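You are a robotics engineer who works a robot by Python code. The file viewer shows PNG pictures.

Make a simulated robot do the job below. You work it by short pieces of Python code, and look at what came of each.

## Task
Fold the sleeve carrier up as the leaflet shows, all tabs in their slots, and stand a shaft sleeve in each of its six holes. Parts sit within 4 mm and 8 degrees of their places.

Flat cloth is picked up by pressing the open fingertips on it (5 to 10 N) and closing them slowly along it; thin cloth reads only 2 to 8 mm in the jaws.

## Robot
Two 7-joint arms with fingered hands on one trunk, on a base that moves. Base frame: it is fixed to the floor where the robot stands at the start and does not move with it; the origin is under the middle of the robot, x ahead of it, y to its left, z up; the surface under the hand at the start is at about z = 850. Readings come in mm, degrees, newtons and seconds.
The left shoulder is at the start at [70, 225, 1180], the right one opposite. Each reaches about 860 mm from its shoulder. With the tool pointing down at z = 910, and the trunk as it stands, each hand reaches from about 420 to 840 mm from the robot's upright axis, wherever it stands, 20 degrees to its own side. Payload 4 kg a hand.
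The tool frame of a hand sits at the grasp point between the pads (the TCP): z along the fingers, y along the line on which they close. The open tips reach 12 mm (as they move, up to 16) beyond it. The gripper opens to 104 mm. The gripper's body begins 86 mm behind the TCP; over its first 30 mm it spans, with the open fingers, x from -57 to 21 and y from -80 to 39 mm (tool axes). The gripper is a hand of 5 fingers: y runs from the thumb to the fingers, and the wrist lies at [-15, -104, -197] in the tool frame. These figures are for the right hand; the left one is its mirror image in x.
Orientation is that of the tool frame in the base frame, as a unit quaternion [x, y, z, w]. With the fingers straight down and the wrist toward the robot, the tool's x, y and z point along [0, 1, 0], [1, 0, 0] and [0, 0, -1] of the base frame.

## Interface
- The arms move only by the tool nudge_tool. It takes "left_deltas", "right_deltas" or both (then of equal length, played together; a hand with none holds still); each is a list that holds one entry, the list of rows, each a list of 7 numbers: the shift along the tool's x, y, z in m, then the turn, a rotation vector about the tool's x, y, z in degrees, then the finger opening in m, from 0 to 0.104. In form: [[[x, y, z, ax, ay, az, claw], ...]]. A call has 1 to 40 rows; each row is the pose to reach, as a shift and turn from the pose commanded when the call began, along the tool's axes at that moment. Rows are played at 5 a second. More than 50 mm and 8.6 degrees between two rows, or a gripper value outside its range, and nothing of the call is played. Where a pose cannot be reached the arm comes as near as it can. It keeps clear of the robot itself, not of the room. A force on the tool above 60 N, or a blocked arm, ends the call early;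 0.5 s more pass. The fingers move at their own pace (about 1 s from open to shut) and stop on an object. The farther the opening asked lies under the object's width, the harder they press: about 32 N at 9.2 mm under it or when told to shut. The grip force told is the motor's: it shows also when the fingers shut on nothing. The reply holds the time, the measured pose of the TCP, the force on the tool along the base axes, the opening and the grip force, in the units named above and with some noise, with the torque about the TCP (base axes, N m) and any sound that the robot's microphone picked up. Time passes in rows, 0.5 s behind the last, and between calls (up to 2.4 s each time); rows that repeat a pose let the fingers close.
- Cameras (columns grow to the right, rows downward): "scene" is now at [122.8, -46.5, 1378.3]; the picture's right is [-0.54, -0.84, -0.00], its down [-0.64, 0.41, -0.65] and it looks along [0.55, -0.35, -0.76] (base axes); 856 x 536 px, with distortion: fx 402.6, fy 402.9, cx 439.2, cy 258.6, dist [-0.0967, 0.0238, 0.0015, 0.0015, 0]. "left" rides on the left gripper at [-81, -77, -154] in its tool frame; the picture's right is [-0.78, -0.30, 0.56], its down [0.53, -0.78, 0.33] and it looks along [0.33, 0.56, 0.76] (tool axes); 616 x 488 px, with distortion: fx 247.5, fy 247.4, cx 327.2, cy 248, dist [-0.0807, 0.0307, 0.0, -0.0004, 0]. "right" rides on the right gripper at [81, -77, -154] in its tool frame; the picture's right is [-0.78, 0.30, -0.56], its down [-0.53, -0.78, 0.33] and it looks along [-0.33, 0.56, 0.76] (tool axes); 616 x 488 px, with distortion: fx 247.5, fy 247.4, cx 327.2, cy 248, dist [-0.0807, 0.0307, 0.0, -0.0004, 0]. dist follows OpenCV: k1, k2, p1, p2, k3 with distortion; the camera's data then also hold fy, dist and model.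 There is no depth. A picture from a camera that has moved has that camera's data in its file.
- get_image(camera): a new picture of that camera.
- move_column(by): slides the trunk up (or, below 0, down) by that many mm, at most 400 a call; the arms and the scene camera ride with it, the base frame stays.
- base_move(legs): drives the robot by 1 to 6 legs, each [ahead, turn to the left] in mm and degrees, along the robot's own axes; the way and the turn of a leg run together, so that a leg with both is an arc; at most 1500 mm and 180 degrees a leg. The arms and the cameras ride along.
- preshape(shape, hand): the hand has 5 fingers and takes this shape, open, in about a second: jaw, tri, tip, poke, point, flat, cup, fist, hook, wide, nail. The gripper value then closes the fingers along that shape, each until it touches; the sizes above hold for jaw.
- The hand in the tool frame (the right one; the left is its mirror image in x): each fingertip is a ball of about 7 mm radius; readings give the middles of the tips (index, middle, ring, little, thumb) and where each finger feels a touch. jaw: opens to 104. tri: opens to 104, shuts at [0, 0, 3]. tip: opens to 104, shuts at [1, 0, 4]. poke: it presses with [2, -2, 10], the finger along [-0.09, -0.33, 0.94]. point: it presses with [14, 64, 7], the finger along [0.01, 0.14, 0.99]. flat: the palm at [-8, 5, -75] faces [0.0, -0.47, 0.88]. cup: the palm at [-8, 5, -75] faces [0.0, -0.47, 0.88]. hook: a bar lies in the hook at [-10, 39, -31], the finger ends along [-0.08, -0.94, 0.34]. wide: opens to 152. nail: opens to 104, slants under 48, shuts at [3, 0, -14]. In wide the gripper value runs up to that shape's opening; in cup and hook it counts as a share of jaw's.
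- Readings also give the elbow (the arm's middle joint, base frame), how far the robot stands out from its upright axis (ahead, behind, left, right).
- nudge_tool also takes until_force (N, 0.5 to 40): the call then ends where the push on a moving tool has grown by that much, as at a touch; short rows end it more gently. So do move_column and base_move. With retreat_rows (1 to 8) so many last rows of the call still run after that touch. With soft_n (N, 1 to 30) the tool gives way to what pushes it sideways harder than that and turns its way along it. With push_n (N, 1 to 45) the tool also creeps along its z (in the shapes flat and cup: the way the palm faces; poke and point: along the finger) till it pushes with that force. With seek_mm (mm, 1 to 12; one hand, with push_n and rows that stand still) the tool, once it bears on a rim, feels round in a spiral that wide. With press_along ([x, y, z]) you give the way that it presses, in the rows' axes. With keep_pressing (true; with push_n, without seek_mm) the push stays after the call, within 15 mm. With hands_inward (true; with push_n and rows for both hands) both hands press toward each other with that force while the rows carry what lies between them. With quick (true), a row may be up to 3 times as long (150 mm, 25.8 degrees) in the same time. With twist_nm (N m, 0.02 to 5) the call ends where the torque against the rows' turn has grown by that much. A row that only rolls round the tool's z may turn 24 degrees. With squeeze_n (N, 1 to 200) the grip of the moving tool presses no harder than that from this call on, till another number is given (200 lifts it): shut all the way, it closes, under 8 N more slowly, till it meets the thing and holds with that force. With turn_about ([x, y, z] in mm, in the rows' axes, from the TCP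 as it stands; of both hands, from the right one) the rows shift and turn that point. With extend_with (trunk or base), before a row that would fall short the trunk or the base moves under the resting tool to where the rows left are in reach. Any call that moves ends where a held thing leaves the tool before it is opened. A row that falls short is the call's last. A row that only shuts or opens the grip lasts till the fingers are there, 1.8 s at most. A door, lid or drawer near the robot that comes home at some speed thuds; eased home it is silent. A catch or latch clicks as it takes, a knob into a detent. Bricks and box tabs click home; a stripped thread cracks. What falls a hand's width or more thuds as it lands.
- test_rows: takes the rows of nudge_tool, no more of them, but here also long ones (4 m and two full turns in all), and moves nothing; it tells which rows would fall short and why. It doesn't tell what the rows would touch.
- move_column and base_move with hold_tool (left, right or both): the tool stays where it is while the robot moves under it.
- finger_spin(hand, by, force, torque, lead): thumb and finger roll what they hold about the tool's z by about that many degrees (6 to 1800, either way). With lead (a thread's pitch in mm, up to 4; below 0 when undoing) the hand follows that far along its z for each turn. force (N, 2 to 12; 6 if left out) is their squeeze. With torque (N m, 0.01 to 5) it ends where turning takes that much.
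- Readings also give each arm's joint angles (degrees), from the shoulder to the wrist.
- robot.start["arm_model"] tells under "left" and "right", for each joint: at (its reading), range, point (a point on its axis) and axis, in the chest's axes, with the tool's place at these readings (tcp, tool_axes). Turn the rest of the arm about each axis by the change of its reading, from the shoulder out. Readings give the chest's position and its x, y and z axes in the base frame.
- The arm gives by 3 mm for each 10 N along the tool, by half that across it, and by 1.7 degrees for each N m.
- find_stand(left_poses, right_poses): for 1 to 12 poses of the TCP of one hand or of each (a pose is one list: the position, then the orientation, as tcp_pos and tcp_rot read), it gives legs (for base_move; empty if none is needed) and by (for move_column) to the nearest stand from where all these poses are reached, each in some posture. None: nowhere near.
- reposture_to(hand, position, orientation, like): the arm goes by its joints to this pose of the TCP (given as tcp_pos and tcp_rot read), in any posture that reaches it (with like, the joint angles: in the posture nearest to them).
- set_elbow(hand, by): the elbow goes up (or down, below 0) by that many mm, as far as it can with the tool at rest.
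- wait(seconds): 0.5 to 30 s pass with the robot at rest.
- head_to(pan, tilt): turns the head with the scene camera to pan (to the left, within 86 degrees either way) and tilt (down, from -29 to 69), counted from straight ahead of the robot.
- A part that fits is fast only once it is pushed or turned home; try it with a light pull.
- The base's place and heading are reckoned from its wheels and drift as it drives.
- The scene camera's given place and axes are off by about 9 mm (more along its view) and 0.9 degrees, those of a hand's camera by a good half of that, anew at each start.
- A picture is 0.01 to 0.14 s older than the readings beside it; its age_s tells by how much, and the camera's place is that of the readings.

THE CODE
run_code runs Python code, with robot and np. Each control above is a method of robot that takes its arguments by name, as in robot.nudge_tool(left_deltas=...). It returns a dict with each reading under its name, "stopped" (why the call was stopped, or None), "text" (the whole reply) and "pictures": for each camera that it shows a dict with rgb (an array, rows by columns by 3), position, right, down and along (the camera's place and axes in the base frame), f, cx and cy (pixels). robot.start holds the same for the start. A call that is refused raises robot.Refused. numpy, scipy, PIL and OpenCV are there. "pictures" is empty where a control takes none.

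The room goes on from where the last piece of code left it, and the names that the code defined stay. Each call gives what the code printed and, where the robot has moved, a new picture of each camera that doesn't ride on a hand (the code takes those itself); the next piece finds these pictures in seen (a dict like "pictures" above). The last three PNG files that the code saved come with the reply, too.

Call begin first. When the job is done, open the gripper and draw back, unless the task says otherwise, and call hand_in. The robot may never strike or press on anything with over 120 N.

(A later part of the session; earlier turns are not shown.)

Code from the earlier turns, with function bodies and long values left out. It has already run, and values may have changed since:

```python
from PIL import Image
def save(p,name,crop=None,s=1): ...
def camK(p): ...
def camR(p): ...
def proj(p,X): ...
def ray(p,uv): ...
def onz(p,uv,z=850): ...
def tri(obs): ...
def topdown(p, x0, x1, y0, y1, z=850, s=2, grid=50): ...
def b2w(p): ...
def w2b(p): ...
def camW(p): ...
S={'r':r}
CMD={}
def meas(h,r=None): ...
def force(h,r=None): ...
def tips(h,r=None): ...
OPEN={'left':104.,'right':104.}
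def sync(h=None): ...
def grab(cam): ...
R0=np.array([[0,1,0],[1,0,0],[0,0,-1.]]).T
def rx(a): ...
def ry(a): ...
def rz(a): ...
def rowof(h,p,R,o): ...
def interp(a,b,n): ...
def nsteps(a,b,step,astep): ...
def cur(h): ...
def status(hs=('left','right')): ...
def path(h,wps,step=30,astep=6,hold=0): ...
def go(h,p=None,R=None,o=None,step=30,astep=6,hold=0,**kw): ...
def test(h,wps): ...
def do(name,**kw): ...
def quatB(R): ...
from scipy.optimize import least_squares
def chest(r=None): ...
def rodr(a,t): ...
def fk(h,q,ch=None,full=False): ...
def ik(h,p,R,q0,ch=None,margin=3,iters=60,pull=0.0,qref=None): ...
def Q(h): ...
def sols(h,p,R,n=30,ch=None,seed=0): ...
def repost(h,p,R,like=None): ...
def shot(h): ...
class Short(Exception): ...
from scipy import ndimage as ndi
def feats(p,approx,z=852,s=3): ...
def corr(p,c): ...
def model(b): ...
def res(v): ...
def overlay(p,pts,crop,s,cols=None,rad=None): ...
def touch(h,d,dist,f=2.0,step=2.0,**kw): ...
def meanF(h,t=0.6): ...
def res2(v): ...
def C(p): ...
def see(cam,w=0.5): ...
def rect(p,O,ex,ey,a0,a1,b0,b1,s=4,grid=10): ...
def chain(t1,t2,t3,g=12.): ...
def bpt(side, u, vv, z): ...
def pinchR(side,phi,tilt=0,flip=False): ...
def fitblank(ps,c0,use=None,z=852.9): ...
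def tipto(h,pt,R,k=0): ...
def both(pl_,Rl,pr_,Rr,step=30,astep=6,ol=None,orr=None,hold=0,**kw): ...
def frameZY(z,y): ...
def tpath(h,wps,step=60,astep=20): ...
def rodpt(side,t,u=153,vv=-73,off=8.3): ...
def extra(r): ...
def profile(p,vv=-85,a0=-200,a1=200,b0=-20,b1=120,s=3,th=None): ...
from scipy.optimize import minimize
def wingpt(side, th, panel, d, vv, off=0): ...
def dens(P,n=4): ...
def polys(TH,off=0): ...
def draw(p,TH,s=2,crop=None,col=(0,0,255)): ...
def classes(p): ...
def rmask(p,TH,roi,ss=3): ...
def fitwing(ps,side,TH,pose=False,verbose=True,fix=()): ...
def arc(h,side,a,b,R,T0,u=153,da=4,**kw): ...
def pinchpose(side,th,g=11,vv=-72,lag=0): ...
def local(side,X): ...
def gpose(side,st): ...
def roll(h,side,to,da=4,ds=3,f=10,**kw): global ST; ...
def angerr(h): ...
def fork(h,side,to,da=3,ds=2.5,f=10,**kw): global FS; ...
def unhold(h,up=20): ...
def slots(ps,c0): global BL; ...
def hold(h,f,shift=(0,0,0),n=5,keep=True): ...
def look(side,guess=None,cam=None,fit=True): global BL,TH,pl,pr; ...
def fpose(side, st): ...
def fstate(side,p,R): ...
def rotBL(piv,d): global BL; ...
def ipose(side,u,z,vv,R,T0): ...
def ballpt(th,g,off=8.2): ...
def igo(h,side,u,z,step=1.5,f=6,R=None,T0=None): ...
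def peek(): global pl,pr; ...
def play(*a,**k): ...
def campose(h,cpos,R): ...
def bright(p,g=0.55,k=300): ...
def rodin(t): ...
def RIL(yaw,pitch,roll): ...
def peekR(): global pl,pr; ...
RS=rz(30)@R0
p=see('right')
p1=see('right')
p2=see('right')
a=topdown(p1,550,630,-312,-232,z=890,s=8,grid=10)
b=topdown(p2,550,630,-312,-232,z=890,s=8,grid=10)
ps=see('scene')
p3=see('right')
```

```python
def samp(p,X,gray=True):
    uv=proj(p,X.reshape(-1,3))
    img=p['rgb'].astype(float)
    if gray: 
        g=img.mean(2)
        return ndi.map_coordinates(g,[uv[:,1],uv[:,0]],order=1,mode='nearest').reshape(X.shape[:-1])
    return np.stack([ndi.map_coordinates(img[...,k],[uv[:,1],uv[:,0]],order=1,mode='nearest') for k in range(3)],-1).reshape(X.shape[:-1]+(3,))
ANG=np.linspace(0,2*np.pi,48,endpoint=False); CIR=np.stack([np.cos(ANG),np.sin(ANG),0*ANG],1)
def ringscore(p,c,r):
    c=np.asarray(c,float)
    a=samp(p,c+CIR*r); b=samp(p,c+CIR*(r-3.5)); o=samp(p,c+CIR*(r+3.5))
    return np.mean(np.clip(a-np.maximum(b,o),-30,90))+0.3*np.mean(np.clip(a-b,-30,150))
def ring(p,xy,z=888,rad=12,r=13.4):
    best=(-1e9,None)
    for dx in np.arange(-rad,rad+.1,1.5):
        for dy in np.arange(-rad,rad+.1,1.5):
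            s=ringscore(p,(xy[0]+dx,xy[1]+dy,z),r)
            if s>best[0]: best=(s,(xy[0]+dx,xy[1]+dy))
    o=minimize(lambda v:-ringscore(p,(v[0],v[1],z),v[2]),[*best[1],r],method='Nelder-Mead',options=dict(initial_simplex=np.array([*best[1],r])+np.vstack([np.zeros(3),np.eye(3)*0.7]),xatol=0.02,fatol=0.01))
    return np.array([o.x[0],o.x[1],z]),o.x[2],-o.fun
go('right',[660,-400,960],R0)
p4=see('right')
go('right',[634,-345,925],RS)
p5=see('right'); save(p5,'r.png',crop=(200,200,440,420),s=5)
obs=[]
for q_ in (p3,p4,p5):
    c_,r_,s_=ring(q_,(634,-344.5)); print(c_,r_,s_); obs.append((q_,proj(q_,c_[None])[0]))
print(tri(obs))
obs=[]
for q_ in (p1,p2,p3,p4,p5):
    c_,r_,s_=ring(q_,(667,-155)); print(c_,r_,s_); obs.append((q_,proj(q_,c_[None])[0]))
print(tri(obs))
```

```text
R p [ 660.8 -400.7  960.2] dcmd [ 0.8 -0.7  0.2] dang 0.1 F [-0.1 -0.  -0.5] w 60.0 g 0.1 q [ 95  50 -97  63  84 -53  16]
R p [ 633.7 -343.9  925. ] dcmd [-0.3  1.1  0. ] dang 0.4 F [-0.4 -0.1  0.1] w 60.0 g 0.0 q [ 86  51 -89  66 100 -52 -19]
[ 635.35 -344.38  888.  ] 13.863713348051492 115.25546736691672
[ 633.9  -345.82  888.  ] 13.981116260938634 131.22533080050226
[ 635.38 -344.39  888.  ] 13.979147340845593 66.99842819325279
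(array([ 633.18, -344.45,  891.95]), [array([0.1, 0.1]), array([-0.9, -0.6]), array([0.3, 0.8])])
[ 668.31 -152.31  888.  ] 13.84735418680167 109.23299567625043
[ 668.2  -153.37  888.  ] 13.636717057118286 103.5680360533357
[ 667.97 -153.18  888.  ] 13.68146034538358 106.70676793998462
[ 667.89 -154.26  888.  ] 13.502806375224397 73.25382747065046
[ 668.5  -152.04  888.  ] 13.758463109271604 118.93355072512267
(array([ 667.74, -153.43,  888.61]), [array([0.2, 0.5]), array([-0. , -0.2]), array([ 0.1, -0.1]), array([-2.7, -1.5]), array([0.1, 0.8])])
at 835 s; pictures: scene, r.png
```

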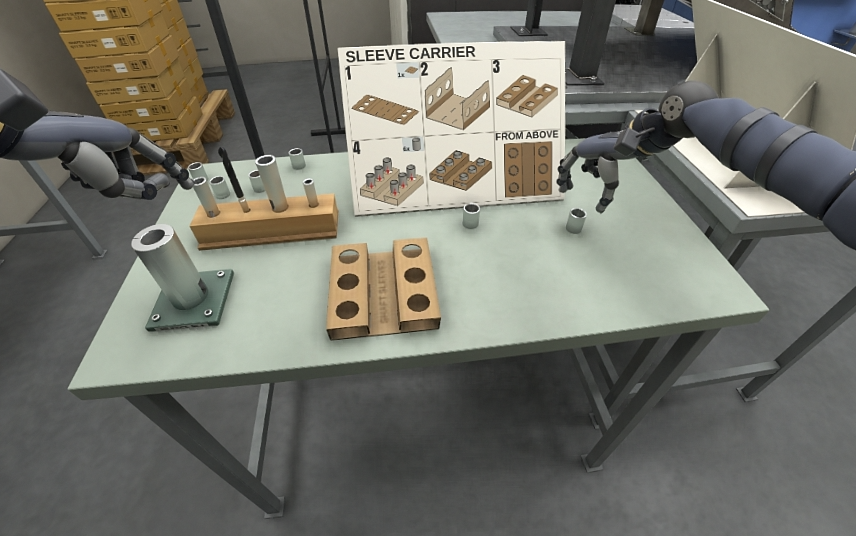

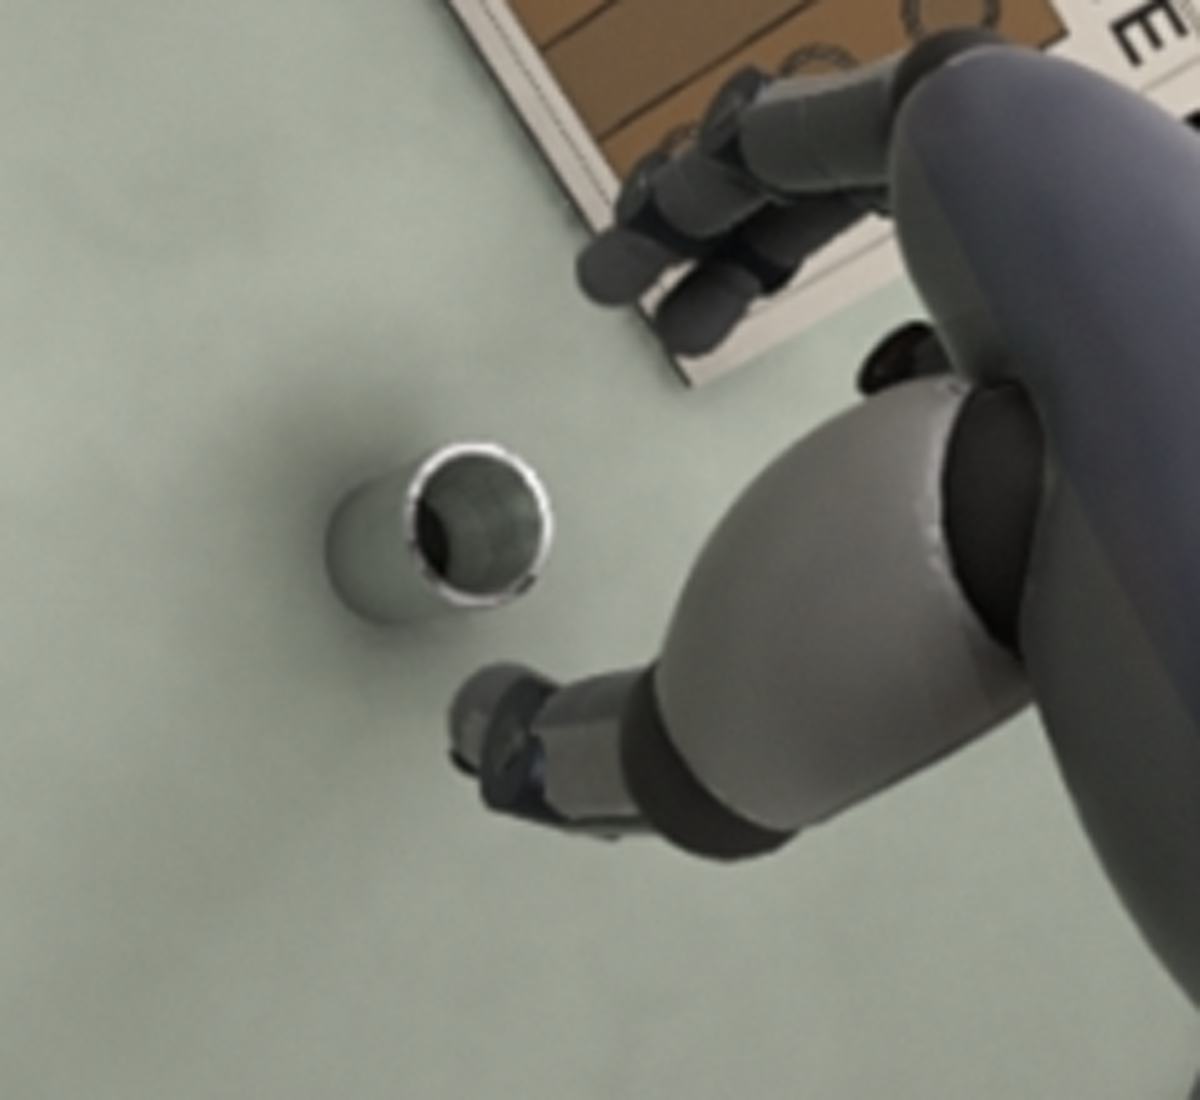

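```python
def mpose(h,n=3):
    P_=[]
    for i in range(n):
        do('wait',seconds=0.5); m=meas(h); P_.append(m[0])
    return np.mean(P_,0),m[1]
def precise(h,p,R,tol=0.5,it=2,step=15,**kw):
    p=np.array(p,float)
    off=OFFS.get(h,np.zeros(3))
    go(h,p+off,R,step=step,quiet=True,**kw)
    for i in range(it):
        m,_=mpose(h,2); e=p-m
        if np.abs(e).max()<tol: break
        off=off+e; go(h,p+off,R,quiet=True,**kw)
    OFFS[h]=np.clip(off,-3,3)
    return e
OFFS={}
def tcpfor(h,xy,z,R,ct=(0,0.7)):
    d=R@np.array([ct[0],ct[1],0.])
    return np.array([xy[0]-d[0],xy[1]-d[1],z])
ZT=889.5
c_,r_,s_=ring(p5,(634,-344.5),z=ZT); print(c_)
go('right',o=48,hold=2,quiet=True)
print(precise('right',tcpfor('right',c_,905,RS),RS))
q_=see('right'); c_,r_,s_=ring(q_,c_,z=ZT,rad=6); print(c_,r_,s_)
print(precise('right',tcpfor('right',c_,888,RS),RS,step=6))
q_=see('right'); c2_,r_,s_=ring(q_,c_,z=ZT,rad=6); print(c2_,r_,s_)
m,Rm=mpose('right'); print(m,Rm.T@(c2_-m)); print(tips('right'))
save(q_,'r.png',crop=(260,230,400,370),s=8)
```

```text
[ 634.61 -344.13  889.5 ]
[0.17 0.08 0.15]
[ 633.5  -346.12  889.5 ] 14.912397933759074 39.85716704741931
[ 0.34  0.56 -0.3 ]
[ 633.47 -344.49  889.5 ] 15.19977222714504 30.91592510154551
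[ 632.56 -347.02  888.3 ] [ 1.74  2.05 -1.21]
[[ 654.94 -323.91  884.22]
 [ 663.37 -339.48  884.32]
 [ 638.65 -371.74  943.64]
 [ 642.75 -381.33  950.6 ]
 [ 605.08 -362.84  885.23]]
at 844 s; pictures: scene, r.png
```

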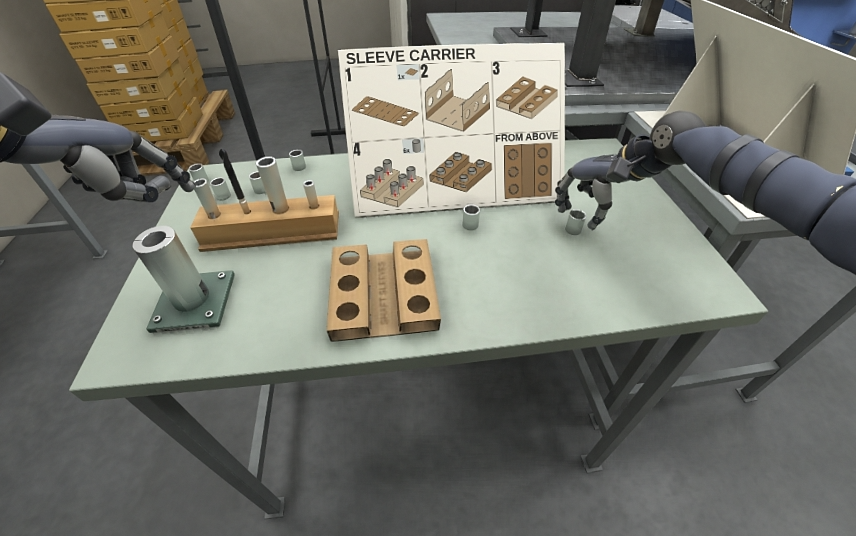

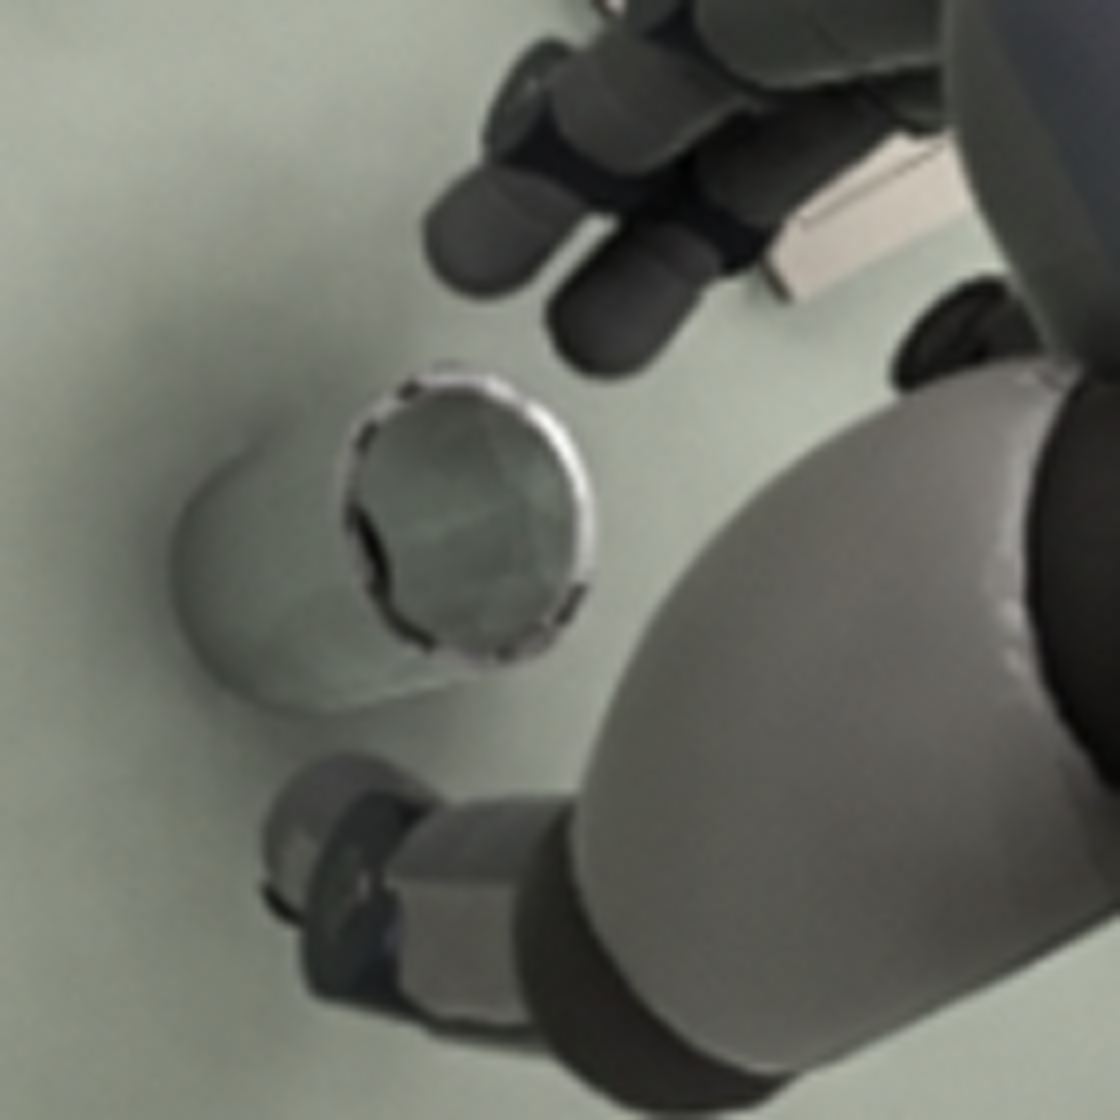

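```python
from PIL import ImageDraw
def ovl(p,curves,crop,s=8,name='r.png',gain=1.0):
    x0,y0,x1,y1=crop
    a=np.clip(p['rgb'][y0:y1,x0:x1].astype(float)*gain,0,255).astype(np.uint8)
    im=Image.fromarray(a).resize(((x1-x0)*s,(y1-y0)*s),Image.BICUBIC); d=ImageDraw.Draw(im)
    for X_,col in curves:
        uv=(proj(p,np.asarray(X_,float))+0.5-[x0,y0])*s
        for u_,v_ in uv: d.ellipse([u_-1.2,v_-1.2,u_+1.2,v_+1.2],fill=col)
    if name: im.save(name)
    return im
def cyl(top,ax=(0,0,1),r=15,h=40,col='red'):
    ax=np.array(ax,float); ax/=np.linalg.norm(ax); e1=np.cross(ax,[0,1,0.01]); e1/=np.linalg.norm(e1); e2=np.cross(ax,e1)
    C_=np.cos(ANG)[:,None]*e1+np.sin(ANG)[:,None]*e2
    return [(top+C_*r,col),(top+C_*(r-2.5),col),(top-ax*h+C_*r,'cyan')]
def balls(p,T,rs=(7,7,7,7,7),idx=(0,1,4)):
    out=[]
    for i in idx:
        d=T[i]-p['position']; d/=np.linalg.norm(d); e1=np.cross(d,[0,0,1]); e1/=np.linalg.norm(e1); e2=np.cross(d,e1)
        out.append((T[i]+rs[i]*(np.cos(ANG)[:,None]*e1+np.sin(ANG)[:,None]*e2),'yellow'))
    return out
print(q_.keys())
cB=np.array([634.6,-344.1,889.5])
print(precise('right',tcpfor('right',cB,888,RS),RS,step=6))
q_=see('right')
Tm=np.mean([ (do('wait',seconds=0.5),tips('right'))[1] for i in range(3)],0)
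ovl(q_,cyl(cB)+balls(q_,Tm),(260,230,400,370),gain=1.3)
```

```text
dict_keys(['position', 'right', 'down', 'along', 'f', 'cx', 'cy', 'fy', 'dist', 'model', 'age_s', 'rgb', 'cam', 'tcp', 'tips'])
[ 0.51 -0.06 -1.45]
at 850 s; pictures: scene, r.png
```

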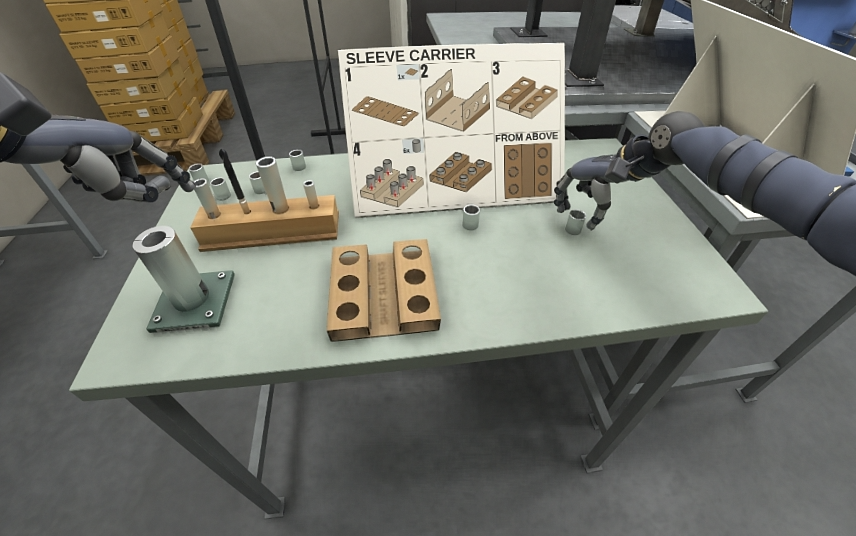

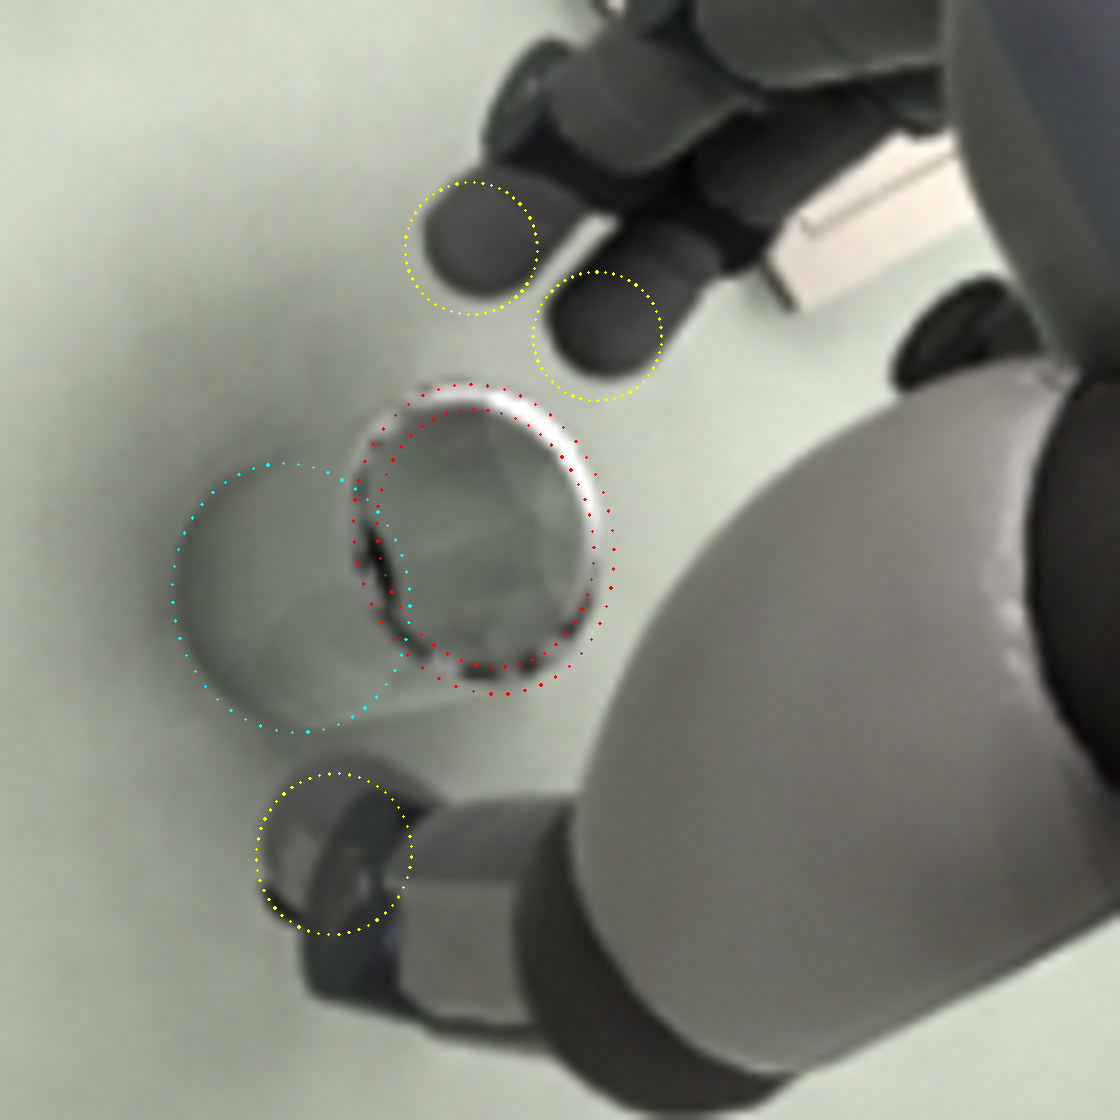

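```python
m0,_=mpose('right'); print(m0)
go('right',o=34,hold=1,squeeze_n=7,quiet=True)
go('right',o=0,hold=6,squeeze_n=7)
print(S['r']['right_fingertips']); print([l for l in S['r']['text'].split('\n') if 'touch' in l.lower() or 'feel' in l.lower()])
qa=see('right')
go('right',CMD['right'][0]+[0,0,30],step=6)
print(meanF('right'))
qb=see('right')
m1,Rm=mpose('right'); print(m1,S['r']['right_fingertips'])
cB=np.array([634.3,-344.1,888.3])
a=ovl(qa,cyl(cB,h=38.3),(260,240,370,350),gain=1.3,s=7,name=None)
b=ovl(qb,cyl(cB+m1-m0,h=38.3),(260,240,370,350),gain=1.3,s=7,name=None)
Image.fromarray(np.hstack([a,b])).save('r.png')
```

```text
[ 633.77 -343.45  886.6 ]
R p [ 633.8 -343.5  886.7] dcmd [ 0.6  1.4 -0.4] dang 0.4 F [ 0.2 -0.1  0.1] w 23.4 g 5.0 q [ 82  50 -89  64 100 -48 -21]
[[8.8, 16.4, 3.9], [-9.5, 16.4, 3.8], [-25.7, -7.1, -62.0], [-36.3, -6.9, -68.6], [-0.1, -22.7, 2.7]]
['right_touch: [[5.9, 10.4, 4.9], [-5.7, 11.2, 3.7], -, -, [0.0, -17.2, 2.6]]']
R p [ 633.6 -343.7  917.3] dcmd [0.4 1.2 0.2] dang 0.5 F [ 0.2  0.4 -1. ] w 23.4 g 7.4 q [ 85  51 -88  66  99 -51 -19]
[-0.04  0.1  -0.37]
[ 633.63 -343.72  916.93] [[8.2, 16.0, 4.3], [-9.2, 15.2, 3.2], [-25.5, -4.5, -65.0], [-37.9, -6.6, -69.9], [0.5, -21.8, 2.5]]
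at 859 s; pictures: scene, r.png
```

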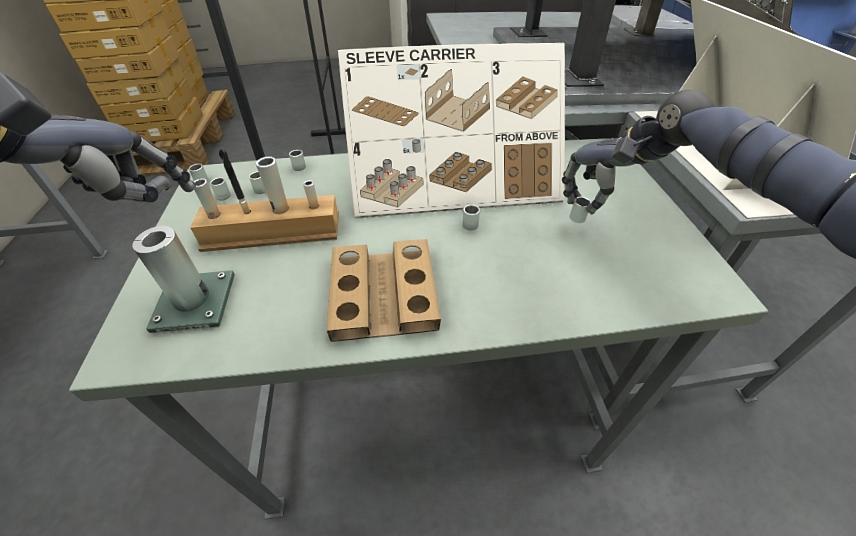

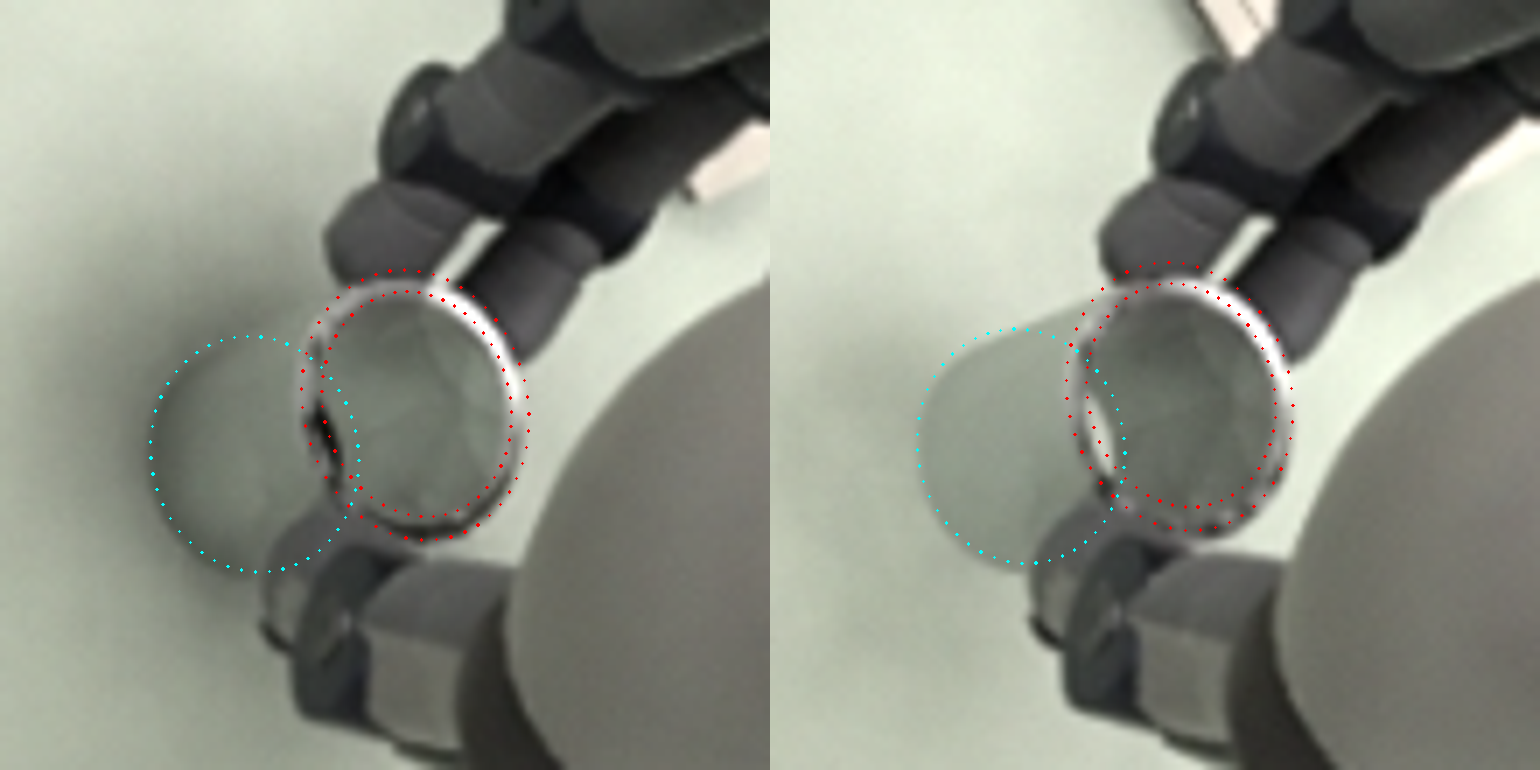

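```python
ZD=877.7
def holefit(p,xy,z=ZD,it=3,r0=16.7,dbg=False):
    c=np.array([xy[0],xy[1],z],float); r=r0
    A2=np.linspace(0,2*np.pi,72,endpoint=False); D=np.stack([np.cos(A2),np.sin(A2),0*A2],1)
    for k in range(it):
        w=5.5 if k==0 else 3.0
        rr=np.arange(r0-w,r0+w+.01,0.25)
        col=samp(p,c+D[:,None,:]*rr[None,:,None],gray=False)
        ref=samp(p,c+D*(r0+w+0.5),gray=False)
        deck=np.median(ref,0)
        okd=(np.linalg.norm(ref-deck,axis=1)<0.17*np.linalg.norm(deck))
        dist=np.linalg.norm(col-ref[:,None,:],axis=2)
        pts=[]
        for i in range(len(A2)):
            if not okd[i]: continue
            d=dist[i][::-1]; rv=rr[::-1]
            j0=np.argmax(d>35)
            if d[j0]<=35 or j0<2: continue
            mx=d[j0:j0+9].max(); j=np.argmax(d>mx/2)
            if j<1: continue
            t=(mx/2-d[j-1])/(d[j]-d[j-1]); pts.append(c+D[i]*(rv[j-1]+t*(rv[j]-rv[j-1])))
        pts=np.array(pts)
        if len(pts)<12: return None
        o=least_squares(lambda v:np.r_[np.hypot(pts[:,0]-v[0],pts[:,1]-v[1])-v[2],(v[2]-r0)*1.5],[c[0],c[1],r0],loss='cauchy',f_scale=0.4)
        c[:2]=o.x[:2]; r=o.x[2]
    return c,r,int((np.abs(o.fun[:-1])<0.7).sum())
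HOLE={('R',0):(472,-36),('R',1):(528,-35),('R',2):(584,-34.5),('L',0):(469.5,67),('L',1):(525,68),('L',2):(581,69)}
def holes(p,show=True):
    out={}
    for k,v_ in HOLE.items():
        f_=holefit(p,v_)
        if f_ is not None and f_[2]>=25:
            out[k]=f_
            if show: print(k,np.round(f_[0][:2],1),round(f_[1],1),f_[2])
    return out
print(qa['tcp'])
pa,Ra=qa['tcp']; BOT={'right':Ra.T@(np.array([634.3,-344.1,850])-pa)}; print(BOT)
RS=rz(45)@R0
go('right',[620,-330,960],rz(30)@R0,step=15)
go('right',[555,-45,945],RS,step=20)
for i in range(2):
    q_=see('right'); H=holes(q_); print()
ovl(q_,[(f_[0]+CIR*f_[1],'red') for f_ in H.values()],(130,130,400,400),s=4,gain=1.2)
print(S['r']['right_touch'])
```

```text
(array([ 633.77, -343.45,  886.7 ]), array([[-0.5 ,  0.87,  0.  ],
       [ 0.87,  0.5 , -0.01],
       [-0.01, -0.  , -1.  ]]))
{'right': array([-0.62,  0.17, 36.7 ])}
R p [ 619.5 -330.   959.7] dcmd [-0.5  0.  -0.3] dang 0.3 F [-0.4 -0.1 -0.2] w 23.7 g 7.0 q [ 89  53 -87  71  97 -56 -14]
R p [555.3 -43.6 944.9] dcmd [ 0.3  1.4 -0.1] dang 0.3 F [-0.5 -0.2 -0.4] w 23.4 g 6.7 q [ 90  32 -92  90  80 -52  17]
('R', 0) [467.3 -39. ] 16.9 72
('R', 1) [523. -38.] 16.9 72
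('L', 0) [465.4  64.9] 16.8 72
('L', 1) [520.8  65.8] 16.7 72
('L', 2) [576.3  66.8] 16.8 72

('R', 0) [467.4 -39. ] 16.9 72
('R', 1) [523.1 -38. ] 16.8 72
('L', 0) [465.5  64.9] 16.8 72
('L', 1) [520.9  65.8] 16.7 72
('L', 2) [576.4  66.8] 16.8 72

[[6.7, 10.8, 3.5], [-7.0, 11.5, 3.8], None, None, [-1.4, -15.8, 2.9]]
at 865 s; pictures: scene, r.png
```

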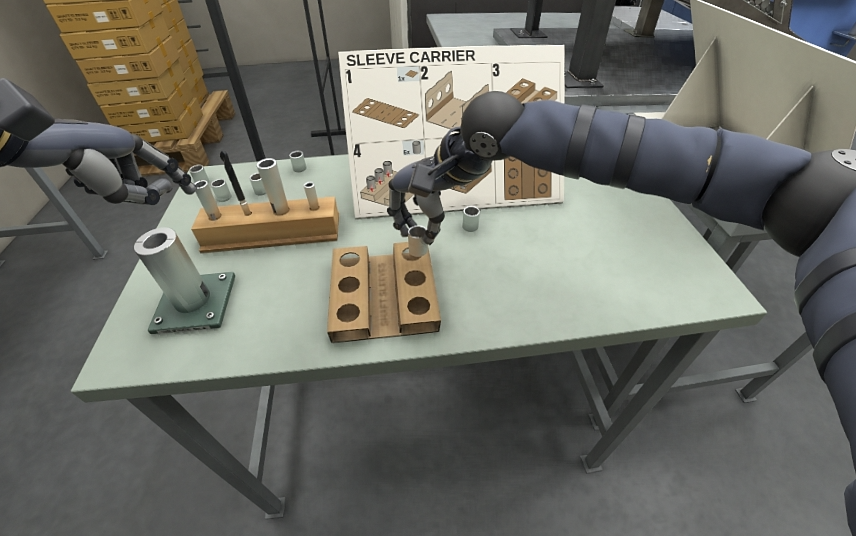

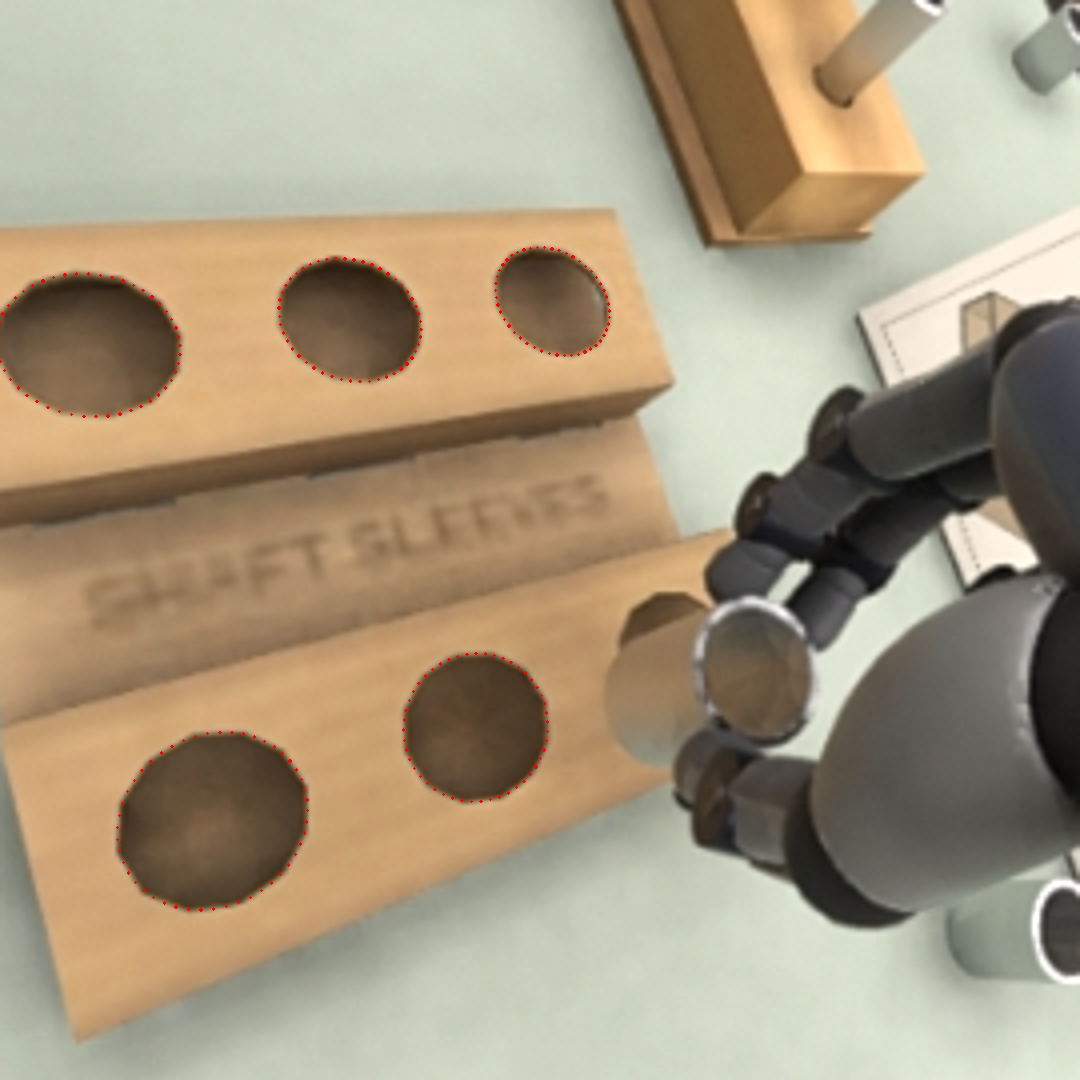

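```python
for k,f_ in H.items(): HOLE[k]=tuple(f_[0][:2])
HOLE[('R',2)]=(578.6,-37)
qA,HA=q_,H
go('right',[615,-75,945],RS,step=20)
qB=see('right'); HB=holes(qB)
for k in HA:
    if k in HB: print(k,tri([(qA,proj(qA,HA[k][0][None])[0]),(qB,proj(qB,HB[k][0][None])[0])]))
save(qB,'r.png',s=2)
```

```text
R p [614.8 -72.3 945.4] dcmd [-0.2  2.7  0.4] dang 0.3 F [ 0.2 -0.1 -0.5] w 22.6 g 7.1 q [ 88  29 -88  74  88 -53   1]
('R', 0) [467.4 -38.2] 17.0 72
('R', 1) [523.4 -37.3] 16.9 72
('R', 2) [579.3 -36.2] 17.0 72
('L', 0) [465.8  65.9] 16.9 72
('L', 1) [521.5  66.8] 16.8 72
('L', 2) [577.2  67.8] 16.8 72
('R', 0) (array([467.44, -38.68, 878.58]), [array([ 0.1, -0.5]), array([-0.2,  0.5])])
('R', 1) (array([523.24, -37.61, 877.81]), [array([ 0.1, -0.4]), array([-0.1,  0.5])])
('L', 0) (array([465.67,  65.37, 877.68]), [array([ 0.1, -0.5]), array([-0.2,  0.6])])
('L', 1) (array([521.36,  66.64, 877.04]), [array([ 0.1, -0.5]), array([-0.2,  0.5])])
('L', 2) (array([577.16,  67.68, 876.89]), [array([ 0.1, -0.4]), array([-0.2,  0.5])])
at 866 s; pictures: scene, r.png
```

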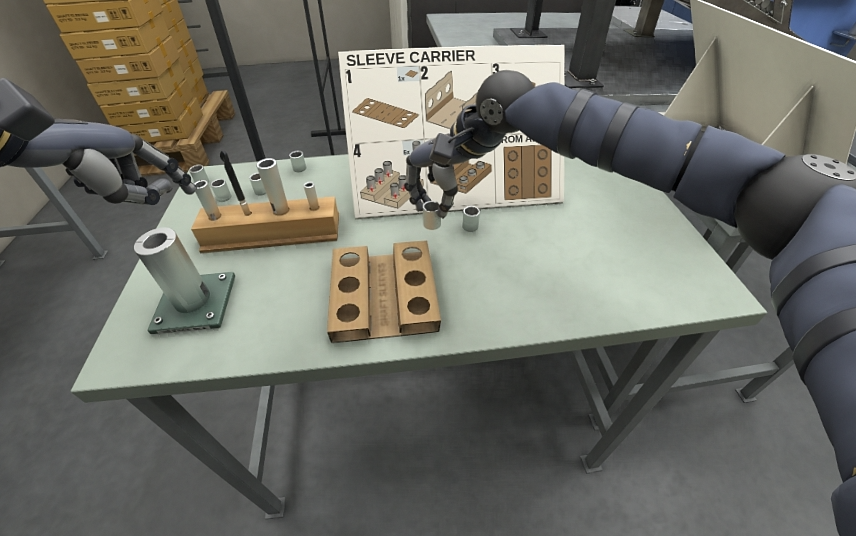

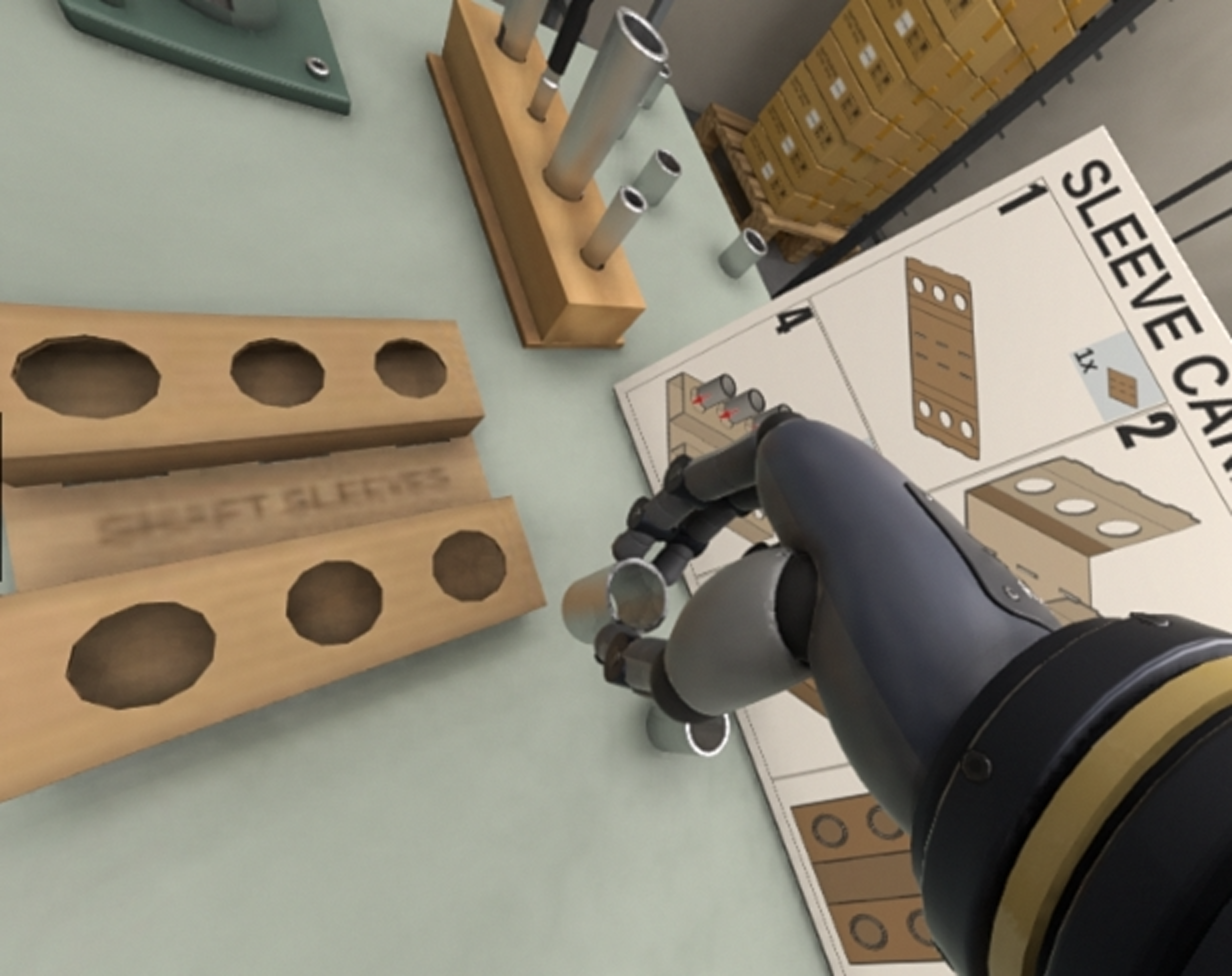

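```python
def over(h,xy,zb,R,bot=None):
    b=BOT[h] if bot is None else bot
    return np.array([xy[0],xy[1],zb])-R@b
def chk(h,k,name='r.png',s=9,top=None):
    q=see(h); pt,Rt_=q['tcp']; b=pt+Rt_@BOT[h]
    tp=pt+Rt_@(TOP[h] if top is None else top)
    ax=tp-b; L=np.linalg.norm(ax)
    cv_=cyl(tp,ax,h=L)
    if k is not None: cv_.append((np.array([*HOLE[k],ZD])+CIR*16.8,'lime'))
    uv=proj(q,((b+tp)/2)[None])[0]; u0,v0=int(uv[0])-55,int(uv[1])-50
    ovl(q,cv_,(u0,v0,u0+110,v0+100),s=s,gain=1.25,name=name)
    print('bottom',np.round(b,1),'hole',None if k is None else np.round(HOLE[k],1),'touch',S['r'][h+'_touch'],'w',S['r'][h+'_gripper_width'])
    return q
TOP={'right':BOT['right']+[0,-0.7,-38.3]}
HOLE[('R',1)]=(523.2,-37.6); HOLE[('R',0)]=(467.4,-38.6); HOLE[('R',2)]=(579.1,-36.6)
go('right',over('right',HOLE[('R',1)],900,RS),RS,step=20,quiet=True)
print(precise('right',over('right',HOLE[('R',1)],882,RS),RS,step=6))
q_=chk('right',('R',1))
```

```text
[ 0.94  0.02 -0.55]
bottom [524.3 -37.4 882.1] hole [523.2 -37.6] touch [[6.1, 11.3, 2.8], [-5.6, 11.0, 3.1], None, None, [0.2, -16.4, 2.9]] w 22.6
at 873 s; pictures: scene, r.png
```

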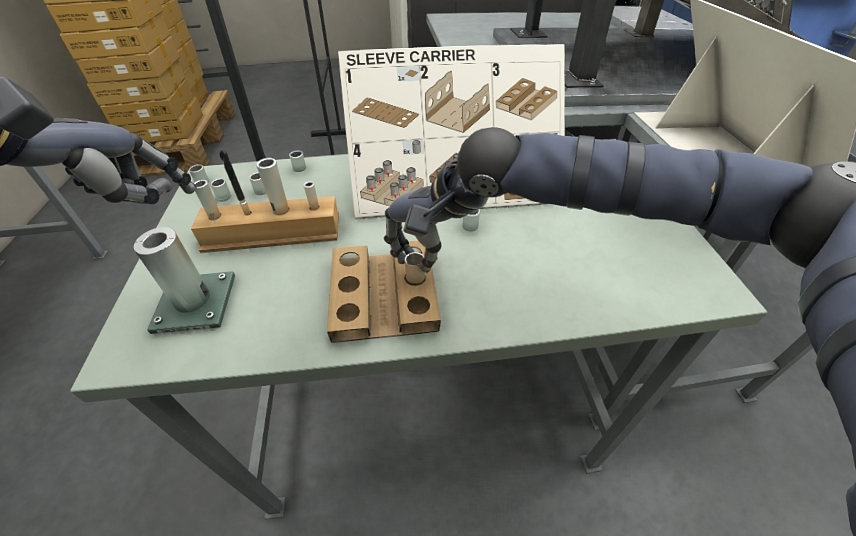

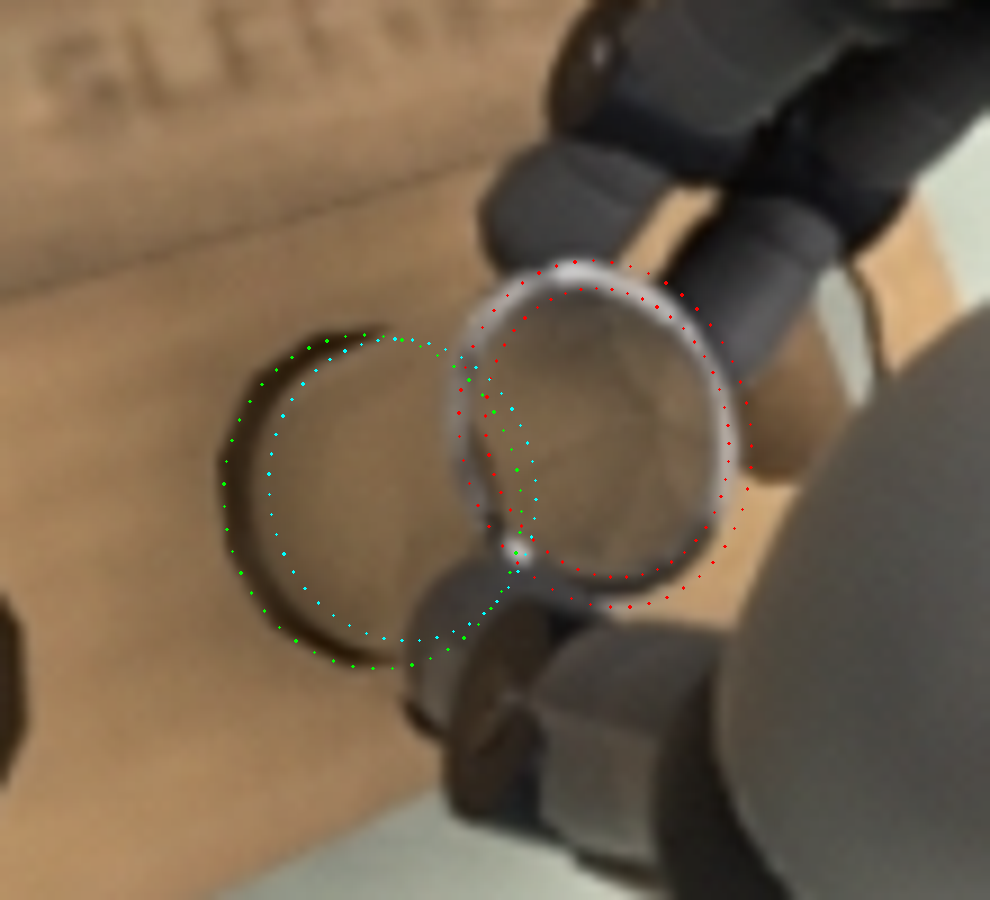

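```python
m,_=meas('right'); c0=CMD['right'][0].copy(); print(m,c0)
dz=m[2]-891.7
r=go('right',c0+[-0.5,0,-dz],step=3,until_force=3)
print(r['stopped'])
q_=chk('right',('R',1))
```

```text
[523.92 -37.14 918.8 ] [523.51 -38.   918.51]
R p [523.  -37.4 892.3] dcmd [-0.1  0.6  0.9] dang 0.2 F [-0.3 -0.1 -1.2] w 23.1 g 6.6 q [ 85  33 -95  97  70 -49  26]
None
bottom [523.2 -37.6 855.6] hole [523.2 -37.6] touch [[5.8, 11.5, 3.9], [-6.4, 10.5, 2.9], None, None, [0.4, -16.7, 3.5]] w 23.1
at 876 s; pictures: scene, r.png
```

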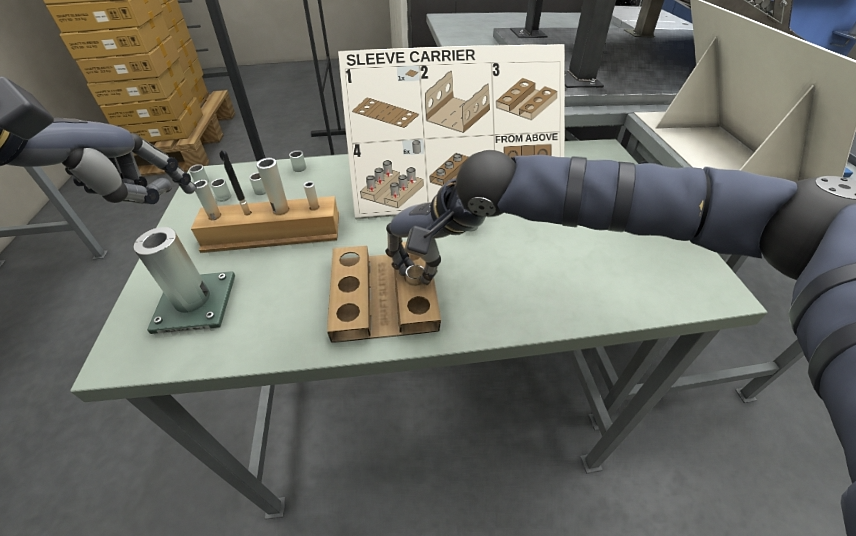

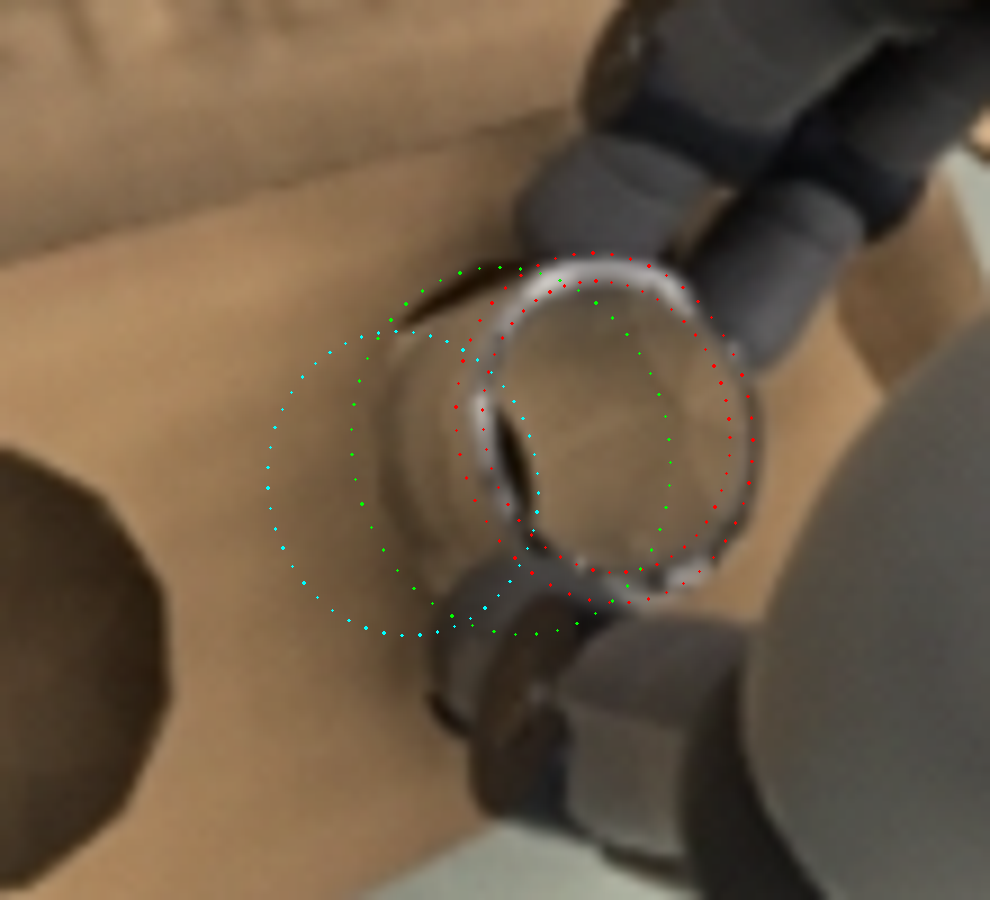

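```python
q2=see('right')
H2=holes(q_); print(); H3=holes(q2)
ims_=[ovl(q,[],(270,250,360,340),s=5,gain=1.25,name=None) for q in (qb,qB,q_,q2)]
Image.fromarray(np.vstack([np.hstack(ims_[:2]),np.hstack(ims_[2:])])).save('r.png')
for q in (qb,qB,q_,q2):
    pt,Rt_=q['tcp']; print(np.round(Rt_.T@(q['position']-pt),2),proj(q,(pt+Rt_@TOP['right'])[None]),q['age_s'])
print(S['r']['right_fingertips'],meanF('right',1.5))
```

```text
('R', 0) [469.4 -38.9] 17.0 72
('L', 0) [467.5  65.5] 16.9 72
('L', 1) [523.2  66.4] 16.8 72
('L', 2) [579.   67.3] 16.9 70

('R', 0) [469.4 -38.9] 17.0 72
('L', 0) [467.5  65.6] 16.9 72
('L', 1) [523.2  66.4] 16.8 72
('L', 2) [579.   67.3] 16.9 71
[  79.43  -75.13 -164.72] [[318.09 296.33]] 0.032
[  78.18  -74.05 -164.96] [[316.29 297.06]] 0.026
[  79.84  -73.23 -163.61] [[317.35 297.64]] 0.031
[  79.71  -73.37 -163.61] [[317.34 297.65]] 0.043
[[8.8, 15.0, 3.7], [-7.7, 16.1, 3.5], [-25.5, -4.5, -65.0], [-37.9, -6.6, -69.9], [0.2, -21.7, 2.9]] [-0.25  0.02 -0.49]
at 878 s; pictures: scene, r.png
```

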